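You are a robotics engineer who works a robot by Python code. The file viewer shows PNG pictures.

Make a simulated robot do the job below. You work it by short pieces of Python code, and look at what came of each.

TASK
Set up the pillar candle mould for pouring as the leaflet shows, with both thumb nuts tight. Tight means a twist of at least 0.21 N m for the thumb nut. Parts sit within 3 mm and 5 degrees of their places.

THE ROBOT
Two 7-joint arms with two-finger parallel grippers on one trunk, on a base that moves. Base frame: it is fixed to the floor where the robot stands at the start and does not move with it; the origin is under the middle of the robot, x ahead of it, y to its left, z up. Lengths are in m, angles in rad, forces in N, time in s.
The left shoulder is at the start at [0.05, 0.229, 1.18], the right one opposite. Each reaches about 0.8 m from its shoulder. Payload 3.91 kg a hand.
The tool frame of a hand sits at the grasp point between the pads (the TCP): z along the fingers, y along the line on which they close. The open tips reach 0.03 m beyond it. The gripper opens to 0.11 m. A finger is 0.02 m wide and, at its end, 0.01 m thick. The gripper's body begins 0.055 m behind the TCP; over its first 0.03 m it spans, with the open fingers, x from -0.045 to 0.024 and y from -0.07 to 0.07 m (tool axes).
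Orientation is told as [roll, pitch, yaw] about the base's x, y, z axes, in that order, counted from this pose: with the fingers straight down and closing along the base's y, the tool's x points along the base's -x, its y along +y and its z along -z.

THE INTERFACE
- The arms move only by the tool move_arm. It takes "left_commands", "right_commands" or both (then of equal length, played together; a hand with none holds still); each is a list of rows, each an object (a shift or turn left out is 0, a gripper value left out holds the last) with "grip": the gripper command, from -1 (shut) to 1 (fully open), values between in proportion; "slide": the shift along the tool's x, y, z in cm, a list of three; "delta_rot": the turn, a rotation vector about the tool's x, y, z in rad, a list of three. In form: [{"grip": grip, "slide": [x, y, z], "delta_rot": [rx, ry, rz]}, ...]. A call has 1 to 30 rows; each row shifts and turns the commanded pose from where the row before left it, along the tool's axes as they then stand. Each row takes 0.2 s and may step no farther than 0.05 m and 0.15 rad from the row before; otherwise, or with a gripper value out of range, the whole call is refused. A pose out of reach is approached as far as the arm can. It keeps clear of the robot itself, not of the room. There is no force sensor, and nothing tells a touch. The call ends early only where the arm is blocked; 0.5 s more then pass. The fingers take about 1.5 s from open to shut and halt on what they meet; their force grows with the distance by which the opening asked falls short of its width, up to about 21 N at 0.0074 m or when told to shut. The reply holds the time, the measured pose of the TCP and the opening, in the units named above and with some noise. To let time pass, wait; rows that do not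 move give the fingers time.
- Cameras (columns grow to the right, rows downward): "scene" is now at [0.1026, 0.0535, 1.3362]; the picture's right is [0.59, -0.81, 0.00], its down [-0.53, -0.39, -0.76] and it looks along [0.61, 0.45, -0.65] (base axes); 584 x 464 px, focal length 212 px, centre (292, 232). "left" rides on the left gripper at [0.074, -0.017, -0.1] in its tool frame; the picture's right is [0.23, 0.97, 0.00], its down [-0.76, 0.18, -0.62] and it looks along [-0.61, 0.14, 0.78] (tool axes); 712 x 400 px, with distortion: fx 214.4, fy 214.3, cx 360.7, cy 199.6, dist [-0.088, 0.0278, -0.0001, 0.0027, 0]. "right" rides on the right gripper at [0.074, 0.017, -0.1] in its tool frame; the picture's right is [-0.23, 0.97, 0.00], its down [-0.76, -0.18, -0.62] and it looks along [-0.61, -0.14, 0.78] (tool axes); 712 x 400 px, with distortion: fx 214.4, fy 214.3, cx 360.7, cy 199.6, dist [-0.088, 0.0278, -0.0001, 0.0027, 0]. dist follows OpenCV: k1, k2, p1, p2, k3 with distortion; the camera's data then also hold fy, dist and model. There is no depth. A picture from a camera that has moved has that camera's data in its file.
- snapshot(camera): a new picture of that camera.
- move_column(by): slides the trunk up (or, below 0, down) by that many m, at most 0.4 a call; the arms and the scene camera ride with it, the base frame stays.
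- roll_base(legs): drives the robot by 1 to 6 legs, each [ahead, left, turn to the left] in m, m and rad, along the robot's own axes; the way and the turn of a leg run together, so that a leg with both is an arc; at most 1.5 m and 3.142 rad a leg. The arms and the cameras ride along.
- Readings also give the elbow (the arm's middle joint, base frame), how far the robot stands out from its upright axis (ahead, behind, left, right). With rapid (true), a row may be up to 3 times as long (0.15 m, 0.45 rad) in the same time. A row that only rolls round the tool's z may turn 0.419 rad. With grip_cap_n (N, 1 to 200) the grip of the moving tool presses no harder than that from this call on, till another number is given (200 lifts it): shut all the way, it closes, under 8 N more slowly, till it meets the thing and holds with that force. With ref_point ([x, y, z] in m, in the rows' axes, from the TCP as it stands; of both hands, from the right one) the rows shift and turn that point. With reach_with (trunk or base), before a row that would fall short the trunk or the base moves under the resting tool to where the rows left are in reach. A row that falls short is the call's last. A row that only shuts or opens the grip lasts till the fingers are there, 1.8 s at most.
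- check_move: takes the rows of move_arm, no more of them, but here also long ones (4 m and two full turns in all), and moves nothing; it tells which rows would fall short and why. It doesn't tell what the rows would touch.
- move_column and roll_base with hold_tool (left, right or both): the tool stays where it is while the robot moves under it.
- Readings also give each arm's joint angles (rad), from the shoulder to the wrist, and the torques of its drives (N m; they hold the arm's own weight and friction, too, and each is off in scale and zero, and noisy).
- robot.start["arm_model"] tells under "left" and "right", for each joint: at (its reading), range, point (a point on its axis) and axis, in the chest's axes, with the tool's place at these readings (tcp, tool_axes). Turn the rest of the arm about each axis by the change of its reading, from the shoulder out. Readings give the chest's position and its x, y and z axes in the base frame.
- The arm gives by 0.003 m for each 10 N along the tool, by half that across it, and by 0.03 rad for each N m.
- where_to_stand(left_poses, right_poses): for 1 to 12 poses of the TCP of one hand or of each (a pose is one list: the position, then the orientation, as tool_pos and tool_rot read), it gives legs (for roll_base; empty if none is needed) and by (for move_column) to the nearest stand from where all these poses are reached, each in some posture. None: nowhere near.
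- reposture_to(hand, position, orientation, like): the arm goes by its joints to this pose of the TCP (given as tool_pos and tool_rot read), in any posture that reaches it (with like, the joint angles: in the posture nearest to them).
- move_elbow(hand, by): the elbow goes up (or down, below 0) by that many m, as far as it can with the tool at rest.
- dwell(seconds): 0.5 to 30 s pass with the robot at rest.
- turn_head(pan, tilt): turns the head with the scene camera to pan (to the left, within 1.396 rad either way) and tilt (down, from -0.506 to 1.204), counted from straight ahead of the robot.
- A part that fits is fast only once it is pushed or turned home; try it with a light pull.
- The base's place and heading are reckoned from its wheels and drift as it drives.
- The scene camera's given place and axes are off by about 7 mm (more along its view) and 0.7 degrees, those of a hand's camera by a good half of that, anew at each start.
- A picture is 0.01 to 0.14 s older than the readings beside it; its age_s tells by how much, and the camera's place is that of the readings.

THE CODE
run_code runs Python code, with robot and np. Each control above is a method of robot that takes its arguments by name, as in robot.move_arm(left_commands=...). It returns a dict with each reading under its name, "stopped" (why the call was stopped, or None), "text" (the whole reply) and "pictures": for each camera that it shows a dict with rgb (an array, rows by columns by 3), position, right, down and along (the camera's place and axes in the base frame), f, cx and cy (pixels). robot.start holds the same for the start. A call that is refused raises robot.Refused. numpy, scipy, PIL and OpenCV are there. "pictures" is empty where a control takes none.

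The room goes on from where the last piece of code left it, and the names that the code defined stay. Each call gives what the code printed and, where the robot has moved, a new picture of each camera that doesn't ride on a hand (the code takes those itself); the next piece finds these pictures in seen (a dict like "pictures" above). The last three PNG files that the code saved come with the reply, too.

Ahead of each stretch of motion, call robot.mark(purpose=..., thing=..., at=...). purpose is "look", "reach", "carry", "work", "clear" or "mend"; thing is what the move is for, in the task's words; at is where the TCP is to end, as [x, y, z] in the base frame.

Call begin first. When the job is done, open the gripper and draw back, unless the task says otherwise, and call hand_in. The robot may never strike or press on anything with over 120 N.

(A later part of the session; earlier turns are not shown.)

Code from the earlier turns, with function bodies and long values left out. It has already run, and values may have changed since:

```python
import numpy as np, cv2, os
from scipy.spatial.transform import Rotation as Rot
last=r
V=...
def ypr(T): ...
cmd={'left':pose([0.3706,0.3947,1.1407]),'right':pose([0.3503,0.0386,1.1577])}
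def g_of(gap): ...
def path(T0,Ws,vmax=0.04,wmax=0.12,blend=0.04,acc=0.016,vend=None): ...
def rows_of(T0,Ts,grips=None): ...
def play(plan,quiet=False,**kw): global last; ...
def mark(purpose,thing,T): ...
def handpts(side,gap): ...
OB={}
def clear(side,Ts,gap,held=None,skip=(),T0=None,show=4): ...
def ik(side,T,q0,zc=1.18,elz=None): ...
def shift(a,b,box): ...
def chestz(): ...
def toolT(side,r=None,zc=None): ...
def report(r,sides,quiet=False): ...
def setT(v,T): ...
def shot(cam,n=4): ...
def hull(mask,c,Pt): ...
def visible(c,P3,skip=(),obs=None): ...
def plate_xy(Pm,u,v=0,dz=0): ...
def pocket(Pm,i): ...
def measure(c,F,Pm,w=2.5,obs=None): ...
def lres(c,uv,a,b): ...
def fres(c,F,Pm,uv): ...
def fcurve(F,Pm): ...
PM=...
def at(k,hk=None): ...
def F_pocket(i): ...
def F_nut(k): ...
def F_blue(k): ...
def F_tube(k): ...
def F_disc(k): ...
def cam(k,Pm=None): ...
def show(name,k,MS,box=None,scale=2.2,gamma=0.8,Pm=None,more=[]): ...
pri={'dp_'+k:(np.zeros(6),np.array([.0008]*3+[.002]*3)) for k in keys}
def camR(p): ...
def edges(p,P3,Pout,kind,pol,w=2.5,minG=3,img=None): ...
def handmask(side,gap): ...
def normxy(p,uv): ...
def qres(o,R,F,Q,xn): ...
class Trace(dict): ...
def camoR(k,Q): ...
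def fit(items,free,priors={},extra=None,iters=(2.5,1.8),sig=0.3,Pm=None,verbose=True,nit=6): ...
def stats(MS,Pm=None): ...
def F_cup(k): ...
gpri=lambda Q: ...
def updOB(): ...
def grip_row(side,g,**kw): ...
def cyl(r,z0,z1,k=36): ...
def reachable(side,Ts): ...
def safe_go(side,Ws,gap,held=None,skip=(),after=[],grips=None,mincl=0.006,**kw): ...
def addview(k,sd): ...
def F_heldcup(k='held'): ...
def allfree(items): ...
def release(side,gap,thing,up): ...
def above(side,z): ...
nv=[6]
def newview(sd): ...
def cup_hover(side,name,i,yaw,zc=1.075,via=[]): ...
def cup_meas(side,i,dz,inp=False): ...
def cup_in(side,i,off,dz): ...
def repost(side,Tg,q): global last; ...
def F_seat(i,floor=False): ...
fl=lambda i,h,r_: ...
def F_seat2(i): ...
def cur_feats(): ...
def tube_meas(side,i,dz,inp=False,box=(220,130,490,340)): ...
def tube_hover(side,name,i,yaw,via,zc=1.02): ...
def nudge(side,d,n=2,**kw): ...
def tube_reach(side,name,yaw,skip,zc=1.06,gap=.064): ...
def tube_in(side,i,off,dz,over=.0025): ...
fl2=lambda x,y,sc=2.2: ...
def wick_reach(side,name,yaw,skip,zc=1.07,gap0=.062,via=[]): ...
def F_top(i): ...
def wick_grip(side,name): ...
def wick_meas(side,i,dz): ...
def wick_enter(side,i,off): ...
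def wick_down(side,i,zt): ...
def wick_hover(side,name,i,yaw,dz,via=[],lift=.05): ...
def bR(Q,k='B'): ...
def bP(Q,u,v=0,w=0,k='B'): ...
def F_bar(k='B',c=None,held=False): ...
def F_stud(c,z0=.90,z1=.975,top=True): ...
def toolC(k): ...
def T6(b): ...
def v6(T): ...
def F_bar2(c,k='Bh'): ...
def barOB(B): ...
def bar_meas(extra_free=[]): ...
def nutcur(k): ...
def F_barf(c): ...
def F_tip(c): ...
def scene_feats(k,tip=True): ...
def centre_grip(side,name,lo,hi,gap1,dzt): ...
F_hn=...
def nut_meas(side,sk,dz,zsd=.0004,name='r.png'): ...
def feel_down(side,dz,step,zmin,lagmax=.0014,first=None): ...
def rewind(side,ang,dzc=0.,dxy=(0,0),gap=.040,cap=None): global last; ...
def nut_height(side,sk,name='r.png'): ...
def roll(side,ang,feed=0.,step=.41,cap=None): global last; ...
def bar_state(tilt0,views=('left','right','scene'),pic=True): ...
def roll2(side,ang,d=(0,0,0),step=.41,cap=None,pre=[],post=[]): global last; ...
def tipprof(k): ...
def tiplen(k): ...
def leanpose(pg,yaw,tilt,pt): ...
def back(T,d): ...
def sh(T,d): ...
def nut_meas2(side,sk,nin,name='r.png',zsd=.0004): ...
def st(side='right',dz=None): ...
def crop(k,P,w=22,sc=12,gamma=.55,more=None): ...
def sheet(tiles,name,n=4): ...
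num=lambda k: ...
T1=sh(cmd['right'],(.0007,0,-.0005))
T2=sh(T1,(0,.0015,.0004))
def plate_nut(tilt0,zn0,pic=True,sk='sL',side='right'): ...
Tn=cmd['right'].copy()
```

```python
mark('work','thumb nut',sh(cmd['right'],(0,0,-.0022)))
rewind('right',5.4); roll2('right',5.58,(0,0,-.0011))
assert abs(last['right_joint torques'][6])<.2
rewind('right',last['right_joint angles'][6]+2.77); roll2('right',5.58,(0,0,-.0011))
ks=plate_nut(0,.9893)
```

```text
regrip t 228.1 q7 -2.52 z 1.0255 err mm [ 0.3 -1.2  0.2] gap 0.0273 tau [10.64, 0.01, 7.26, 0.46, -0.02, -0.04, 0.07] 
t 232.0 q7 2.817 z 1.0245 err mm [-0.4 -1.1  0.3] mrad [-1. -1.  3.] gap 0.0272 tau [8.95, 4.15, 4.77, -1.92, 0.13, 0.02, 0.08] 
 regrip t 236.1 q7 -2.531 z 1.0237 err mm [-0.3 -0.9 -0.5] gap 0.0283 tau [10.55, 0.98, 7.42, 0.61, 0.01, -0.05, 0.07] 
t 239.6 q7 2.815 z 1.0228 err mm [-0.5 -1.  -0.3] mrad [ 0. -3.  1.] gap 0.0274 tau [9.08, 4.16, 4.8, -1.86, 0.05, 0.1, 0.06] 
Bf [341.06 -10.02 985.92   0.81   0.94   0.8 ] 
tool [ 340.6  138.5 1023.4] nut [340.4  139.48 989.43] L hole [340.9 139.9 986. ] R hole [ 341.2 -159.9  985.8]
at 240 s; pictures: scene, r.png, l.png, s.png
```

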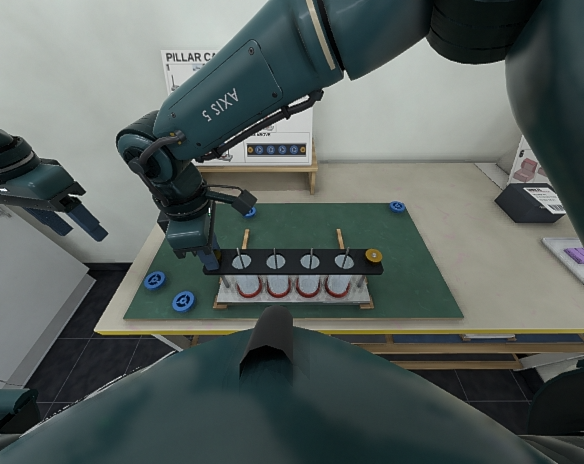

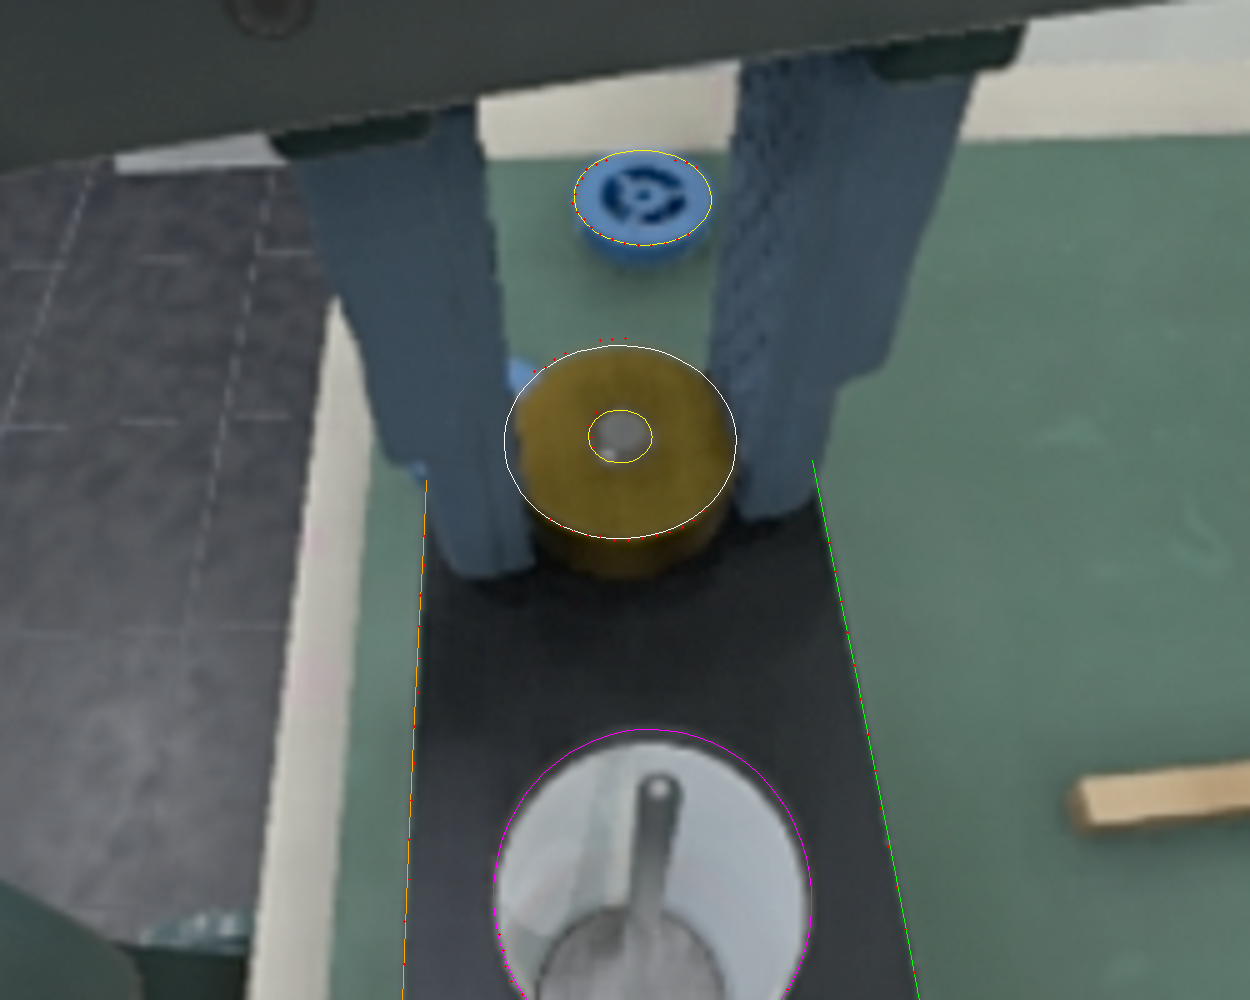

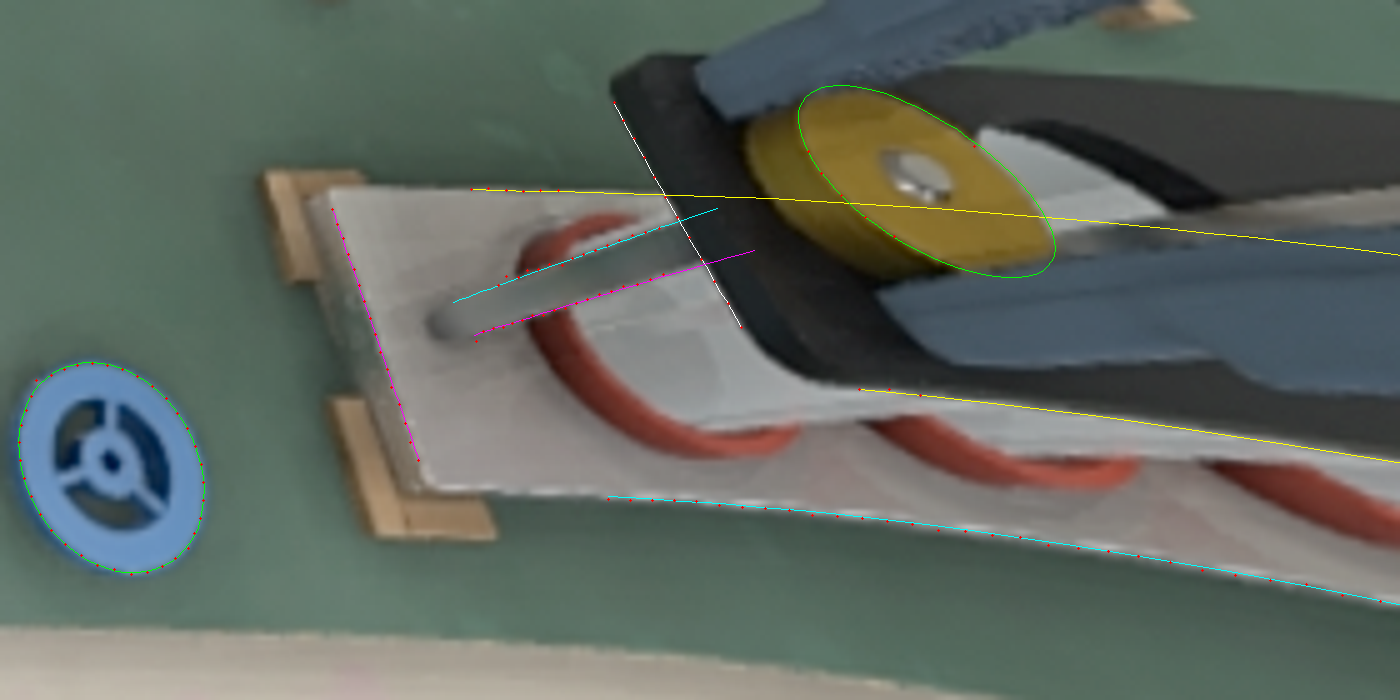

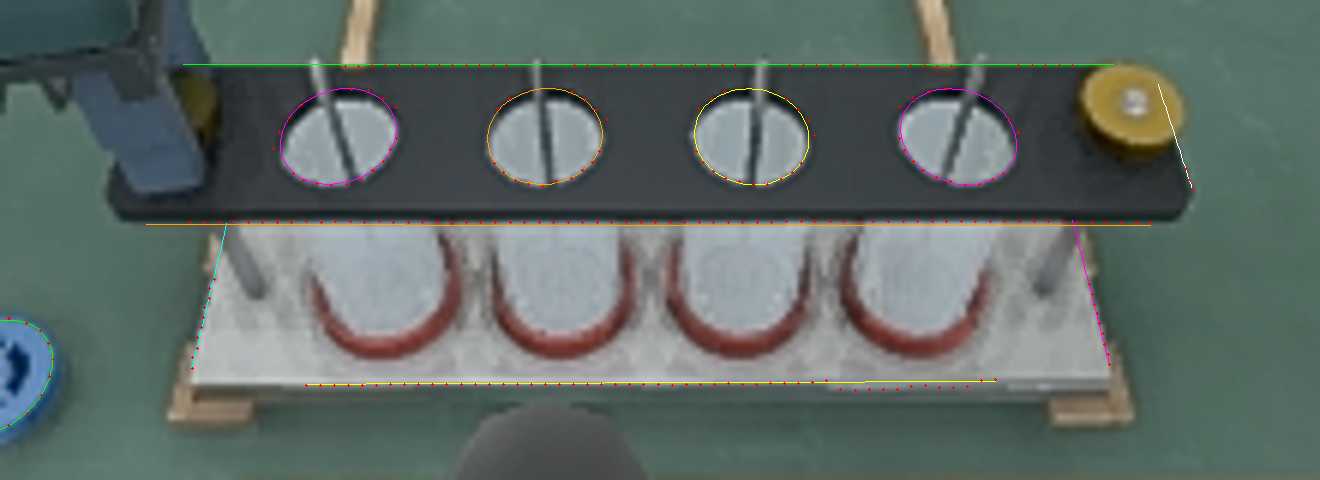

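```python
mark('work','thumb nut',sh(cmd['right'],(0,0,-.0016)))
rewind('right',5.58); roll2('right',5.58,(0,0,-.0011))
assert abs(last['right_joint torques'][6])<.2
ks=plate_nut(0,.9883,pic=False)
rewind('right',4.6)
roll2('right',1.0,(0,0,-.0003))
ks=plate_nut(0,.9881)
```

```text
regrip t 243.9 q7 -2.529 z 1.0229 err mm [ 0.1 -1.6 -0.2] gap 0.0274 tau [10.53, 0.18, 7.23, 0.56, -0.12, 0.01, 0.08] 
t 247.6 q7 2.836 z 1.0216 err mm [-0.7 -1.2 -0.4] mrad [-3. -2. -2.] gap 0.0272 tau [9.12, 3.95, 5.1, -1.69, 0.11, -0.05, 0.06] 
Bf [341.04  -9.96 985.88   0.94  -1.54   1.23] 
tool [ 340.6  138.5 1022.4] nut [340.21 139.56 988.23] L hole [340.9 139.9 986. ] R hole [ 341.2 -159.9  985.7]
 regrip t 251.3 q7 -1.553 z 1.0219 err mm [-0.3 -1.5 -0.1] gap 0.028 tau [10.56, 0.53, 7.33, 0.51, -0.03, -0.16, 0.08] 
t 252.6 q7 -0.565 z 1.0215 err mm [-0.3 -1.1 -0.2] mrad [-0.  3. -3.] gap 0.0283 tau [9.64, 0.49, 6.39, 0.49, 0.1, -0.16, 0.09] 
Bf [341.49 -10.27 985.45   2.28   1.67   3.09] 
tool [ 340.5  139.8 1021.7] nut [340.86 138.57 987.29] L hole [341.  139.6 985.8] R hole [ 341.9 -160.2  985.1]
at 253 s; pictures: scene, r.png, l.png, s.png
```

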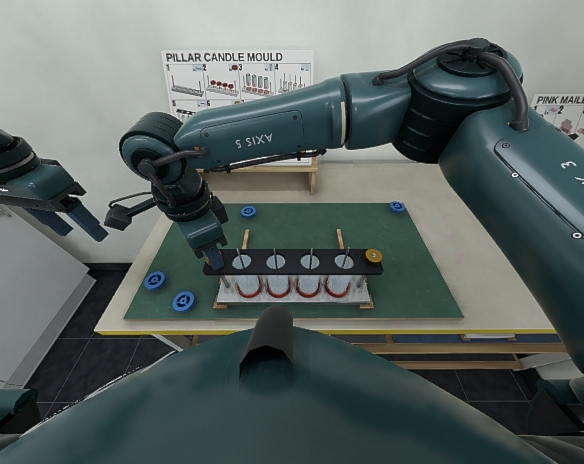

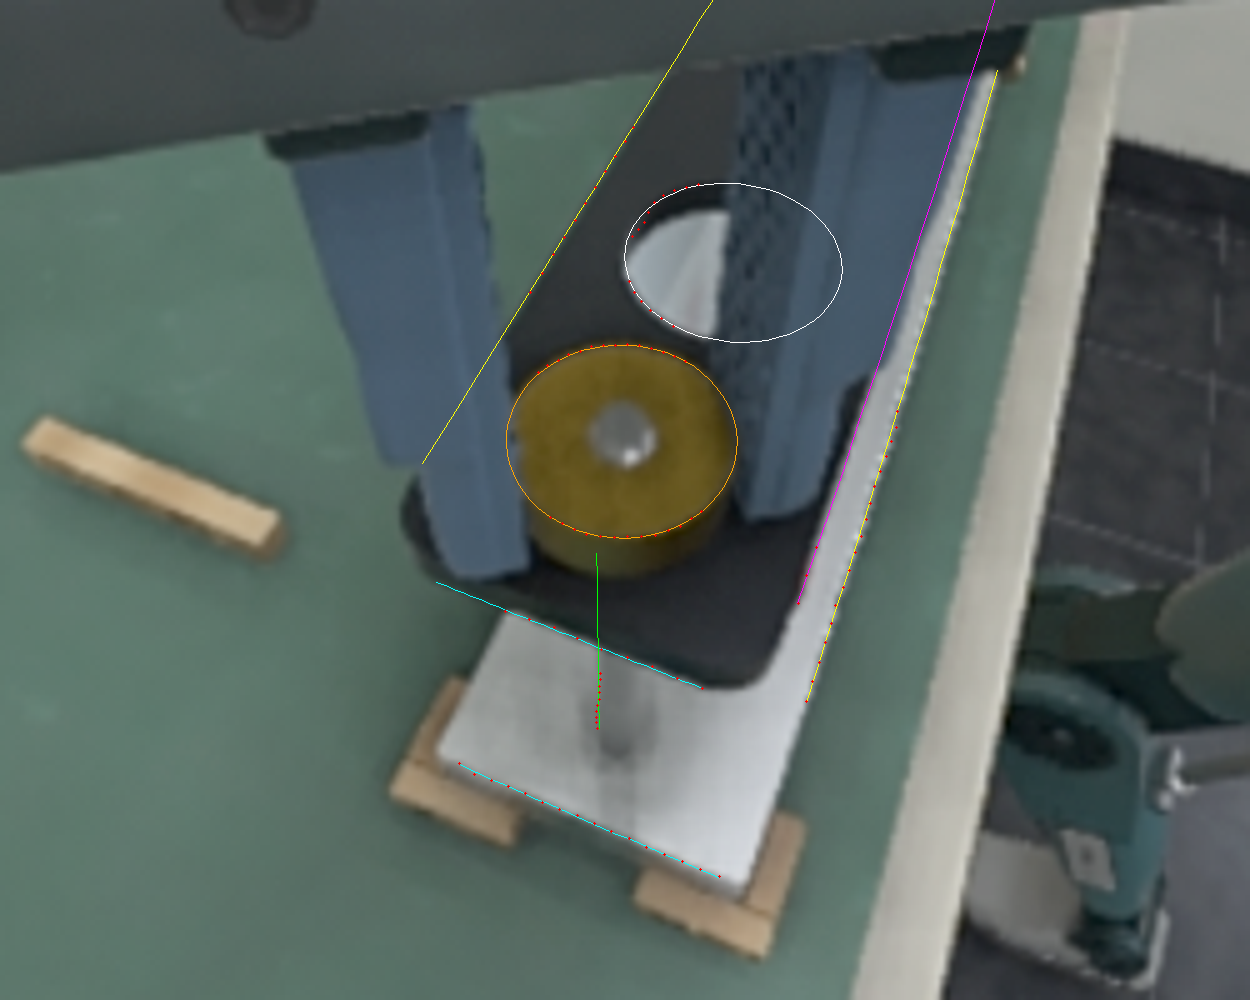

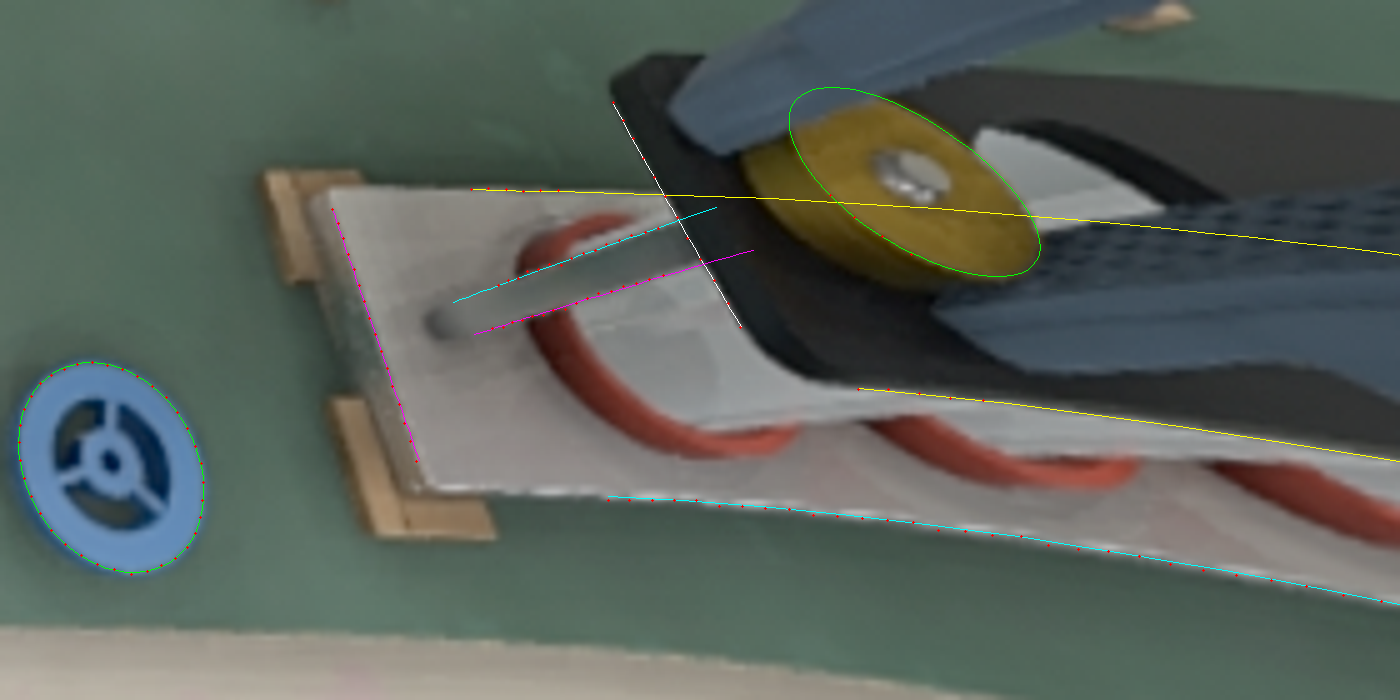

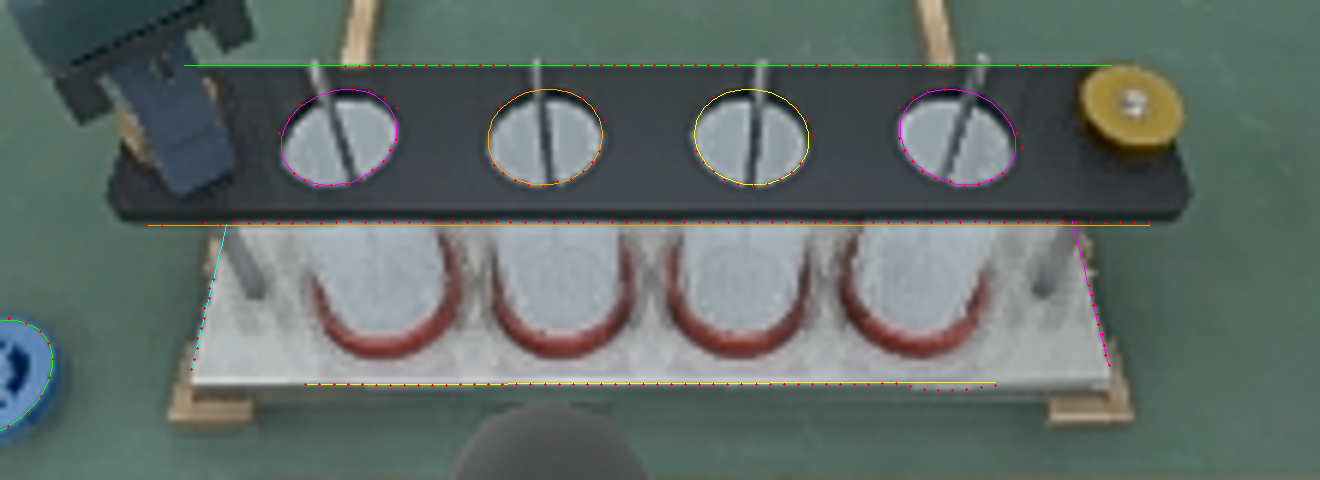

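```python
def tq(side,n=8):
    a=np.array([robot.snapshot(camera='scene')[side+'_joint torques'] for _ in range(n)]); return a[:,6].mean(),a[:,6].std()
print('baseline',tq('right'))
mark('work','thumb nut',cmd['right'])
tot=23.6
for i in range(6):
    roll2('right',.4); tot+=.4; m,s_=tq('right',6); print('   total %.1f torque %.3f +- %.3f'%(tot,m,s_))
    if m>.16: break
ks=plate_nut(0,.9876)
```

```text
Traceback (most recent call last):
  File "code98", line 3, in <module>
    print('baseline',tq('right'))
                     ~~^^^^^^^^^
  File "code98", line 2, in tq
    a=np.array([robot.snapshot(camera='scene')[side+'_joint torques'] for _ in range(n)]); return a[:,6].mean(),a[:,6].std()
                ~~~~~~~~~~~~~~~~~~~~~~~~~~~~~~^^^^^^^^^^^^^^^^^^^^^^^
KeyError: 'right_joint torques'
at 253 s; pictures: none, as the robot has not moved
```

```python
r=robot.snapshot(camera='scene'); print([k for k in r], r['text'])
r=robot.check_move(right_commands=[{'slide':[0,0,0]}]); print([k for k in r], r['text'])
print([k for k in last]); print(last['text'])
```

```text
['stopped', 'text', 'taken', 'pictures'] taken
['stopped', 'text', 'every row is in reach', 'pictures'] every row is in reach
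['stopped', 'text', 't', 'left_tool_pos', 'left_tool_rot', 'left_finger_gap', 'left_joint angles', 'left_joint torques', 'left_elbow', 'right_tool_pos', 'right_tool_rot', 'right_finger_gap', 'right_joint angles', 'right_joint torques', 'right_elbow', "right joints allow a turn about the tool's z of", 'trunk travel left (down, up)', 'robot x, y, heading', 'stands out', 'chest position', 'chest axes', 'head pan, tilt', 'pictures']
t: 252.6
left_tool_pos: [0.3816, 0.7415, 1.0707]
left_tool_rot: [-0.003, -0.005, 0.109]
left_finger_gap: 0.0638
left_joint angles: [1.674, 1.408, -1.41, 2.056, 1.71, -1.789, 0.487]
left_joint torques: [6.6, -1.87, 5.01, 0.26, 0.17, -0.05, -0.08]
left_elbow: [0.1019, 0.8318, 1.1939]
right_tool_pos: [0.4259, 0.5203, 1.022]
right_tool_rot: [0.001, 0.0, -0.649]
right_finger_gap: 0.0283
right_joint angles: [1.819, -0.171, -1.703, 1.506, -1.311, 1.414, -0.565]
right_joint torques: [9.64, 0.49, 6.39, 0.49, 0.1, -0.16, 0.09]
right_elbow: [0.5148, 0.2333, 1.2539]
right joints allow a turn about the tool's z of: [3.84, -2.443]
trunk travel left (down, up): [-0.402, 0.101]
robot x, y, heading: [0.1398, 0.2903, 0.288]
stands out: [0.409, 0.295, 0.595, 0.295]
chest position: [0.1384, 0.2873, 1.1817]
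chest axes: [[0.9589, 0.2838, 0.0001], [-0.2838, 0.9589, 0.0001], [-0.0001, -0.0001, 1.0]]
head pan, tilt: [0.002, 0.848]
at 253 s; pictures: scene
```

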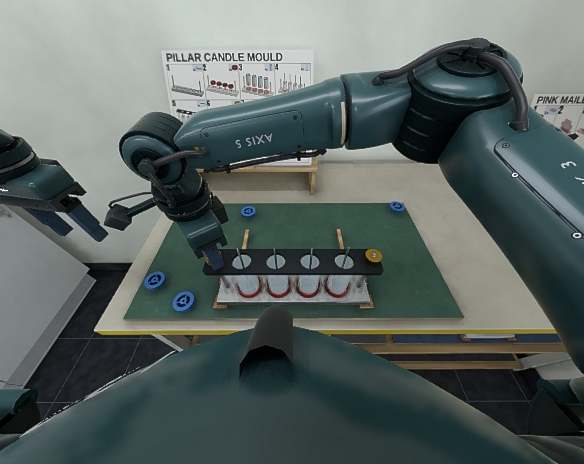

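```python
mark('work','thumb nut',cmd['right'])
tot=23.6
for i in range(6):
    r=roll2('right',.4); tot+=.4; m=r['right_joint torques'][6]; print('   total %.1f torque %.3f'%(tot,m))
    if m>.18: break
ks=plate_nut(0,.9876)
```

```text
t 253.3 q7 -0.168 z 1.0216 err mm [-1.  -0.6 -0.1] mrad [-0.  4. -2.] gap 0.0283 tau [10.13, 0.87, 6.7, 0.06, 0.11, -0.05, 0.06] 
   total 24.0 torque 0.060
t 254.3 q7 0.227 z 1.0208 err mm [-0.1 -1.6 -0.9] mrad [0. 2. 3.] gap 0.0283 tau [10.39, 1.16, 6.68, -0.06, 0.02, -0.05, 0.07] 
   total 24.4 torque 0.070
t 254.9 q7 0.609 z 1.0212 err mm [-0.5 -1.1 -0.5] mrad [ 1.  3. -0.] gap 0.0278 tau [10.25, 1.6, 6.84, -0.64, 0.0, -0.09, 0.05] 
   total 24.8 torque 0.050
t 255.7 q7 0.991 z 1.0212 err mm [-0.5 -1.4 -0.5] mrad [ 1.  2. -5.] gap 0.0278 tau [10.3, 1.85, 6.57, -0.82, 0.01, -0.1, 0.05] 
   total 25.2 torque 0.050
t 256.3 q7 1.374 z 1.0210 err mm [-0.5 -1.1 -0.7] mrad [ 2.  2. -5.] gap 0.0278 tau [10.01, 1.92, 6.66, -0.78, 0.04, -0.08, 0.06] 
   total 25.6 torque 0.060
t 256.9 q7 1.749 z 1.0212 err mm [ 0.2 -1.2 -0.5] mrad [ 3.  2. -8.] gap 0.0278 tau [9.98, 2.46, 6.34, -1.28, 0.05, 0.04, 0.12] 
   total 26.0 torque 0.120
Bf [340.85  -9.7  986.67  -2.56   0.33   1.52] 
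tool [ 340.9  138.8 1021. ] nut [340.36 139.25 987.44] L hole [340.6 140.2 986.3] R hole [ 341.1 -159.6  987.1]
at 257 s; pictures: scene, r.png, l.png, s.png
```

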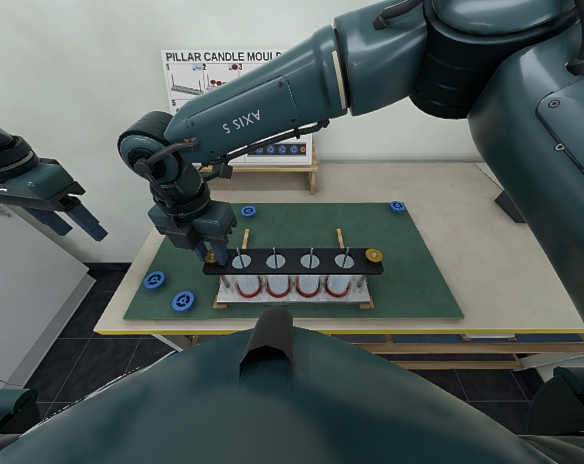

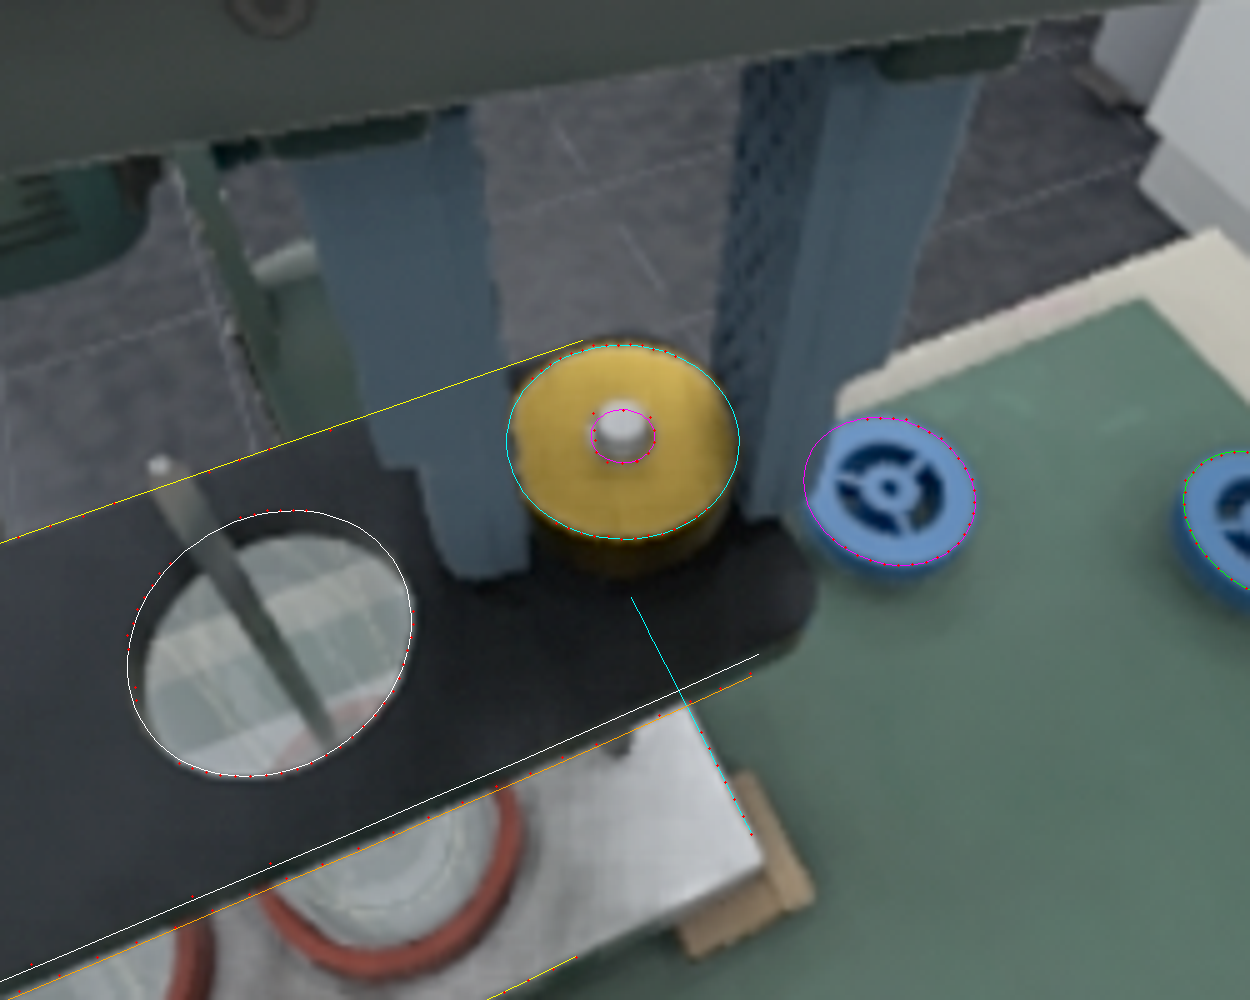

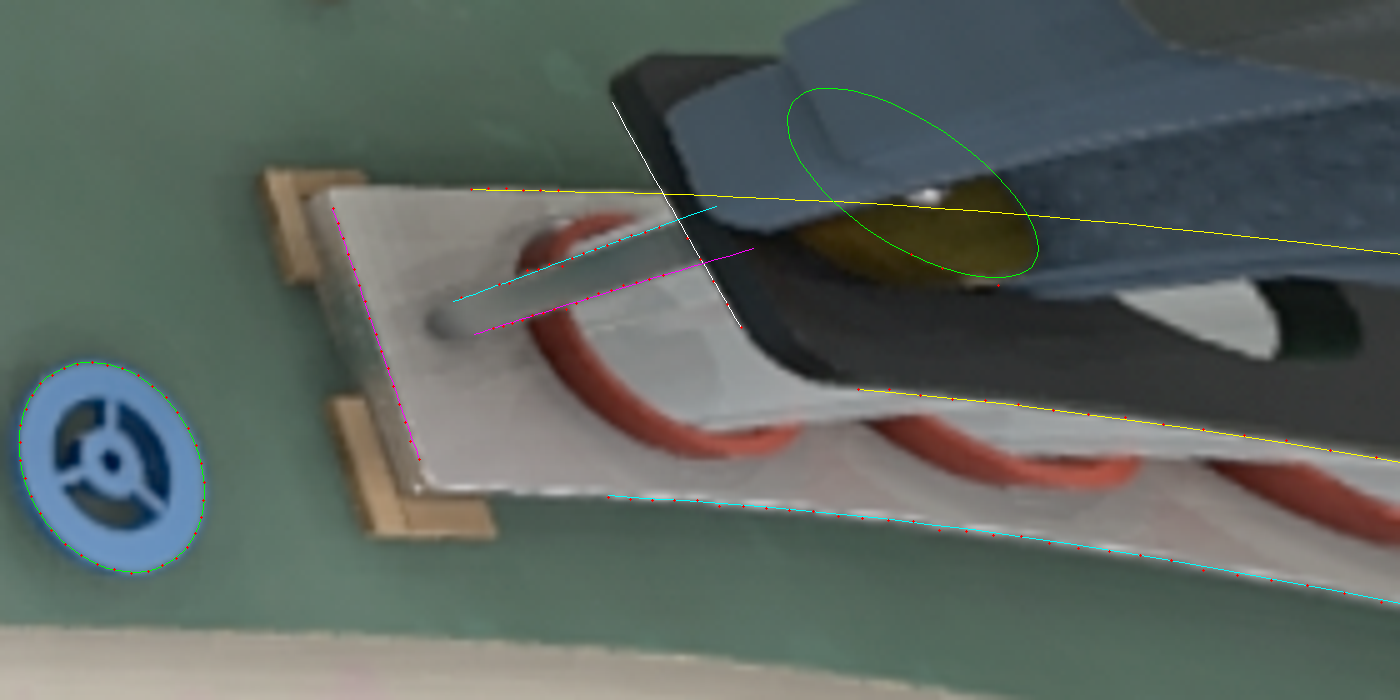

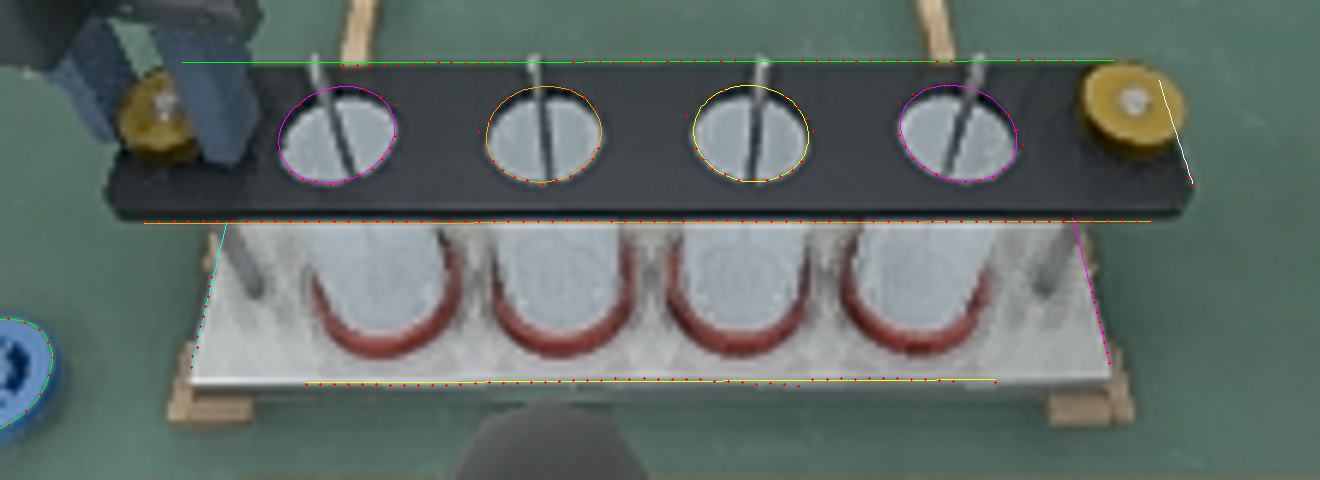

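```python
mark('work','thumb nut',cmd['right'])
for i in range(5):
    r=roll2('right',.2); tot+=.2; m=r['right_joint torques'][6]; print('   total %.1f torque %.3f'%(tot,m))
    if m>.36: break
ks=plate_nut(-.003,.9873)
```

```text
t 257.7 q7 1.937 z 1.0210 err mm [-0.2 -1.2 -0.7] mrad [ 1.  2. -8.] gap 0.0278 tau [9.82, 3.25, 5.98, -1.15, 0.11, -0.19, 0.3] 
   total 26.2 torque 0.300
t 258.2 q7 2.115 z 1.0206 err mm [-0.6 -1.2 -1.1] mrad [ -0.   1. -16.] gap 0.0286 tau [9.72, 3.18, 5.67, -1.4, 0.15, -0.07, 0.38] 
   total 26.4 torque 0.380
Bf [340.72  -9.65 986.87  -4.74   3.18   0.54] 
tool [ 340.6  138.7 1021.1] nut [340.3  139.36 987.34] L hole [340.6 140.2 986.2] R hole [ 340.8 -159.5  987.6]
at 258 s; pictures: scene, r.png, l.png, s.png
```

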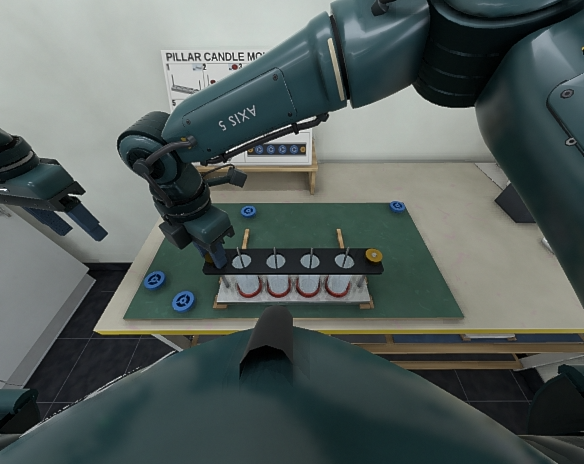

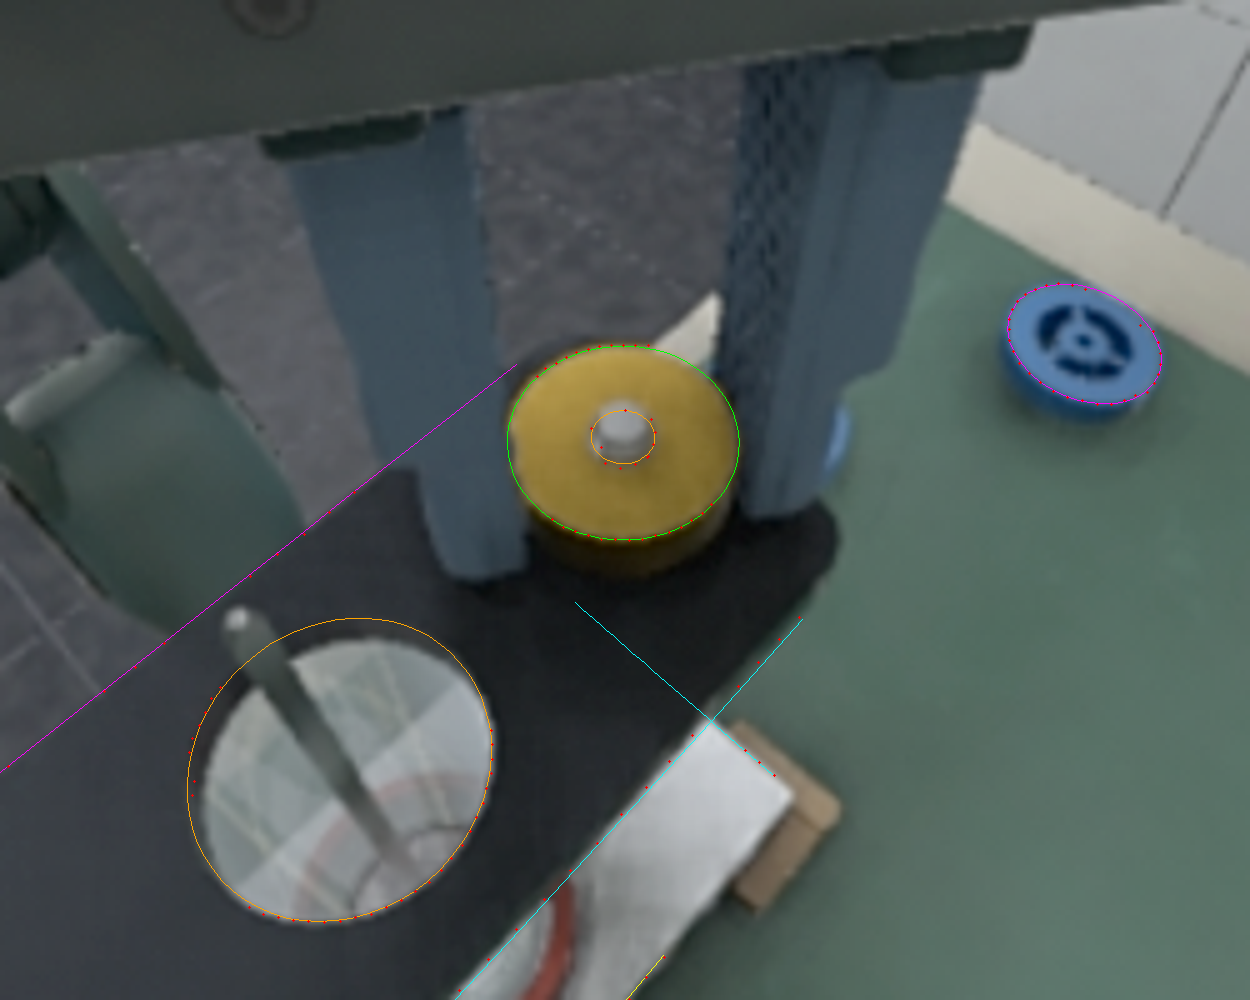

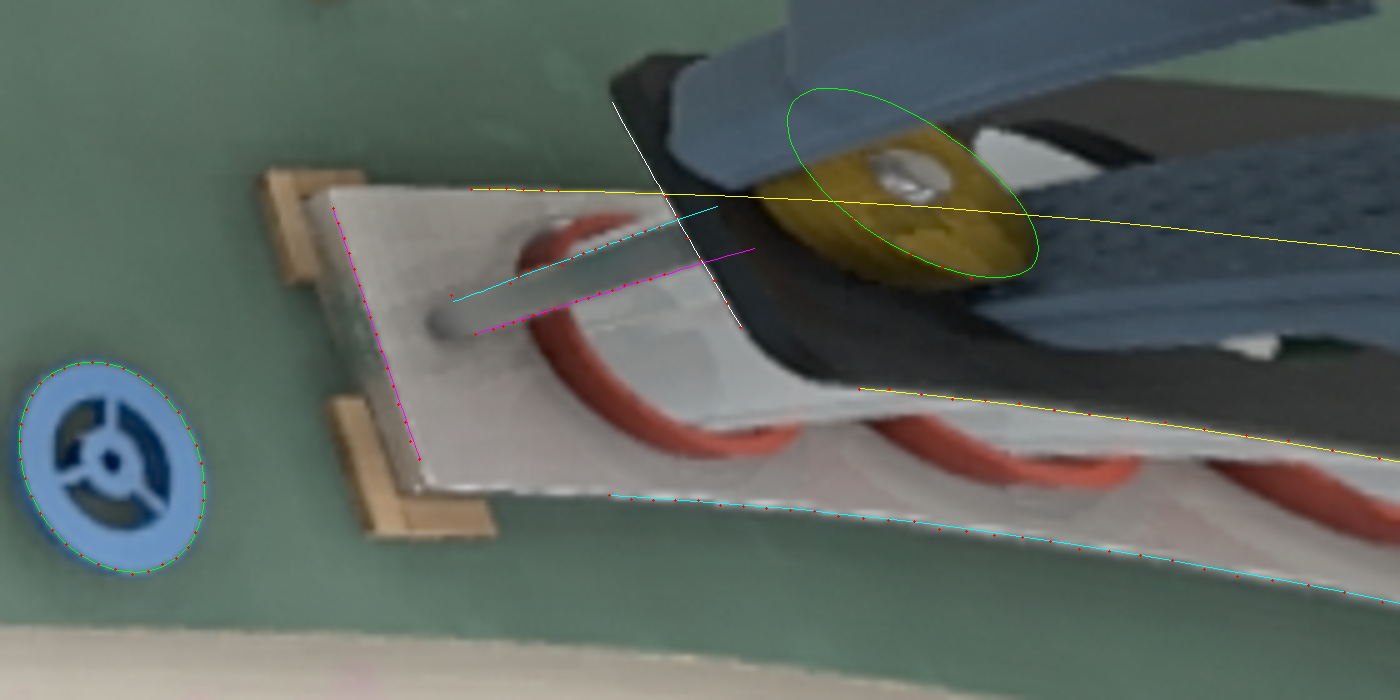

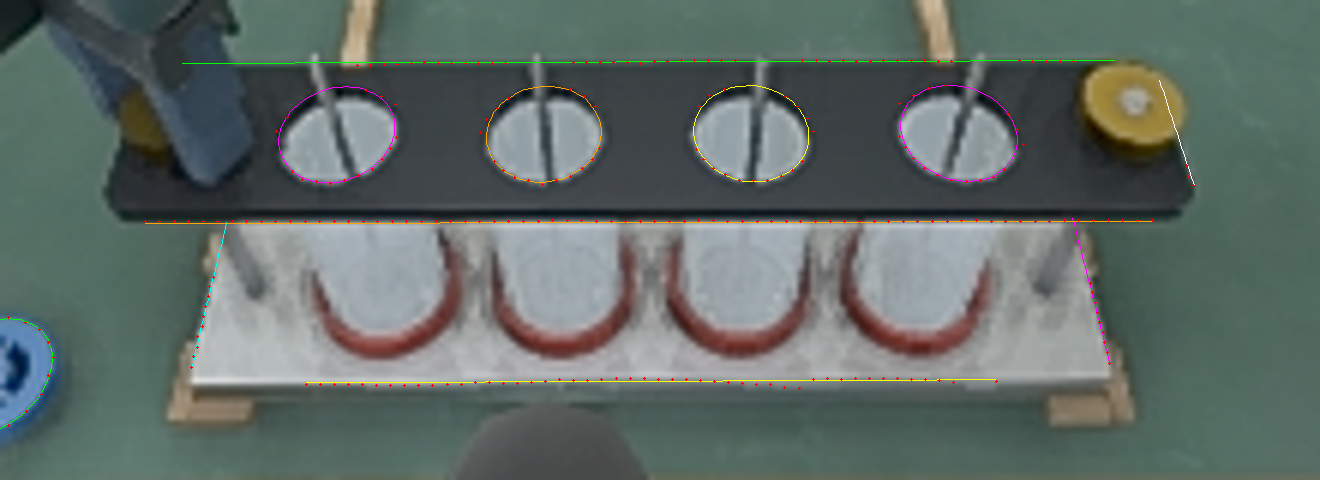

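```python
def spin_path(T0,Ws,ang,n=None,**kw):
    """positions along Ws, with a turn ang about the tool's z spread over the middle of the way"""
    Ps=path(T0,[np.block([[T0[:3,:3],np.array(w).reshape(3,1)],[np.zeros((1,3)),np.ones((1,1))]]) for w in Ws],**kw)
    N=len(Ps); w=np.ones(N); w[0]=.25; w[1]=.75; w[-1]=.05; w[-2]=.4; w[-3]=.8; a=np.cumsum(w)/w.sum()*ang; out=[]
    for P,aa in zip(Ps,a): T=P.copy(); T[:3,:3]=T0[:3,:3]@Rot.from_euler('z',aa).as_matrix(); out.append(T)
    print('rows',N,'max turn a row %.3f'%(abs(ang)/w.sum())); return out
y0=ypr(cmd['right']); print(y0)
yaw1=32.; ang=-np.radians((yaw1-y0[2])%360); print('turn',ang)
pR=np.array([PM['sR'][0]-.0003,PM['sR'][1]+.0012,1.0225])
Ts=spin_path(cmd['right'],[above('right',1.078)[:3,3],pR+[0,0,.055],pR+[0,0,.0]],ang,vmax=.03,blend=.025,vend=.008)
OB['nL']=(*PM['sL'],.0155,.985,1.002)
clear('right',Ts,.044,skip=('studL','studR'),show=8)
r=robot.check_move(right_commands=rows_of(cmd['right'],Ts)); print(r['text'])
print(ypr(Ts[-1]),[np.round(T[:3,3],3).tolist() for T in Ts])
```

```text
[  0.       0.     145.7441]
turn -4.297975496443005
rows 16 max turn a row 0.324
clearance mm [('nL', np.float64(5.1)), ('nR', np.float64(5.4)), ('bar1', np.float64(6.7)), ('bar2', np.float64(6.7)), ('bar4', np.float64(6.7)), ('bar6', np.float64(6.7)), ('bar5', np.float64(6.7)), ('bar0', np.float64(8.0))]
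every row is in reach
[ 0.  0. 32.] [[0.34, 0.141, 1.037], [0.34, 0.139, 1.063], [0.34, 0.125, 1.077], [0.341, 0.097, 1.078], [0.341, 0.069, 1.078], [0.341, 0.041, 1.078], [0.341, 0.013, 1.078], [0.341, -0.015, 1.078], [0.341, -0.043, 1.078], [0.341, -0.072, 1.078], [0.341, -0.1, 1.078], [0.341, -0.128, 1.078], [0.341, -0.151, 1.073], [0.341, -0.159, 1.053], [0.341, -0.159, 1.03], [0.341, -0.159, 1.022]]
at 258 s; pictures: scene
```

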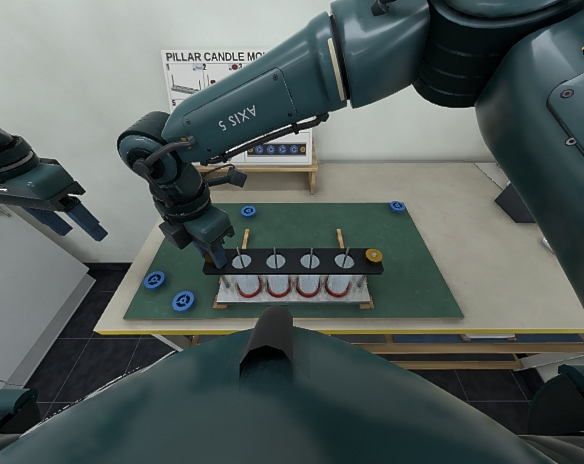

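```python
release('right',.046,'thumb nut',1.078)
mark('reach','thumb nut',Ts[-1])
play({'right':(Ts,None)},rapid=True)
ks=plate_nut(-.003,.988,sk='sR')
```

```text
right t 262.4 cmd [ 0.3414 -0.1593  1.0225] [ 0.  0. 32.] | meas [ 0.9 -1.4 -0.2] [-2.  1.  0.] | fk [ 0.5 -1.4 -0.8] [-1.  3.  1.] zc 1.1821 
   gap 0.0458 q [1.665, 0.852, -1.564, 2.232, -1.471, 1.595, -2.32] tau [8.35, -0.85, 6.55, 1.01, -0.02, -0.03, -0.05]
Traceback (most recent call last):
  File "code17", line 64, in measure
    vis=visible(c,P3,skip,obs)
  File "code17", line 48, in visible
    mk_=handmask(c['cam'],c['gap']); ok&=ins; ok[ins]&=mk_[uv[ins,1],uv[ins,0]]==0
  File "code18", line 23, in handmask
    if k not in _hm:_hm[k]=_handmask(side,gap)
                           ~~~~~~~~~^^^^^^^^^^
  File "code17", line 32, in handmask
    c=corr(TC[side],m[side]); mk_=np.zeros((400,712),np.uint8); h=gap/2
                    ~^^^^^^
TypeError: 'float' object is not subscriptable
at 262 s; pictures: scene
```

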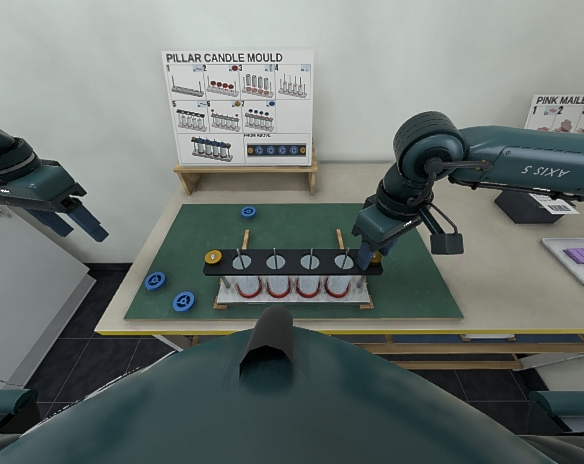

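```python
m={s_:PM['m_'+s_] for s_ in('left','right','scene')}
import types,dis
def gl(code):
    o={i.argval for i in dis.get_instructions(code) if i.opname=='LOAD_GLOBAL'}
    for c_ in code.co_consts:
        if isinstance(c_,types.CodeType): o|=gl(c_)
    return o
used=set()
for n_,f_ in list(globals().items()):
    if isinstance(f_,types.FunctionType) and f_.__globals__ is globals(): used|=gl(f_.__code__)
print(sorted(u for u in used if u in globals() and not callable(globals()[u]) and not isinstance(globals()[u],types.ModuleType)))
ks=plate_nut(-.003,.988,sk='sR')
```

```text
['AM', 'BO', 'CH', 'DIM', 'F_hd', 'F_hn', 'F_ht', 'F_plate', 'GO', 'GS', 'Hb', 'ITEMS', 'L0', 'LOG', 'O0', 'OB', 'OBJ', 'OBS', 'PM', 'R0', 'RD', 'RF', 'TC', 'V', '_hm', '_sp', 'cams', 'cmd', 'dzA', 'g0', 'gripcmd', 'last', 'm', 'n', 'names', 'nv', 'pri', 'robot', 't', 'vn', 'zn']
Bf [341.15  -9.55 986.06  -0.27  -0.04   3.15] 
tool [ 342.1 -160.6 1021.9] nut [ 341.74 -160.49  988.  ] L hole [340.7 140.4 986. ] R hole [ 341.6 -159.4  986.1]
at 262 s; pictures: r.png, l.png, s.png
```

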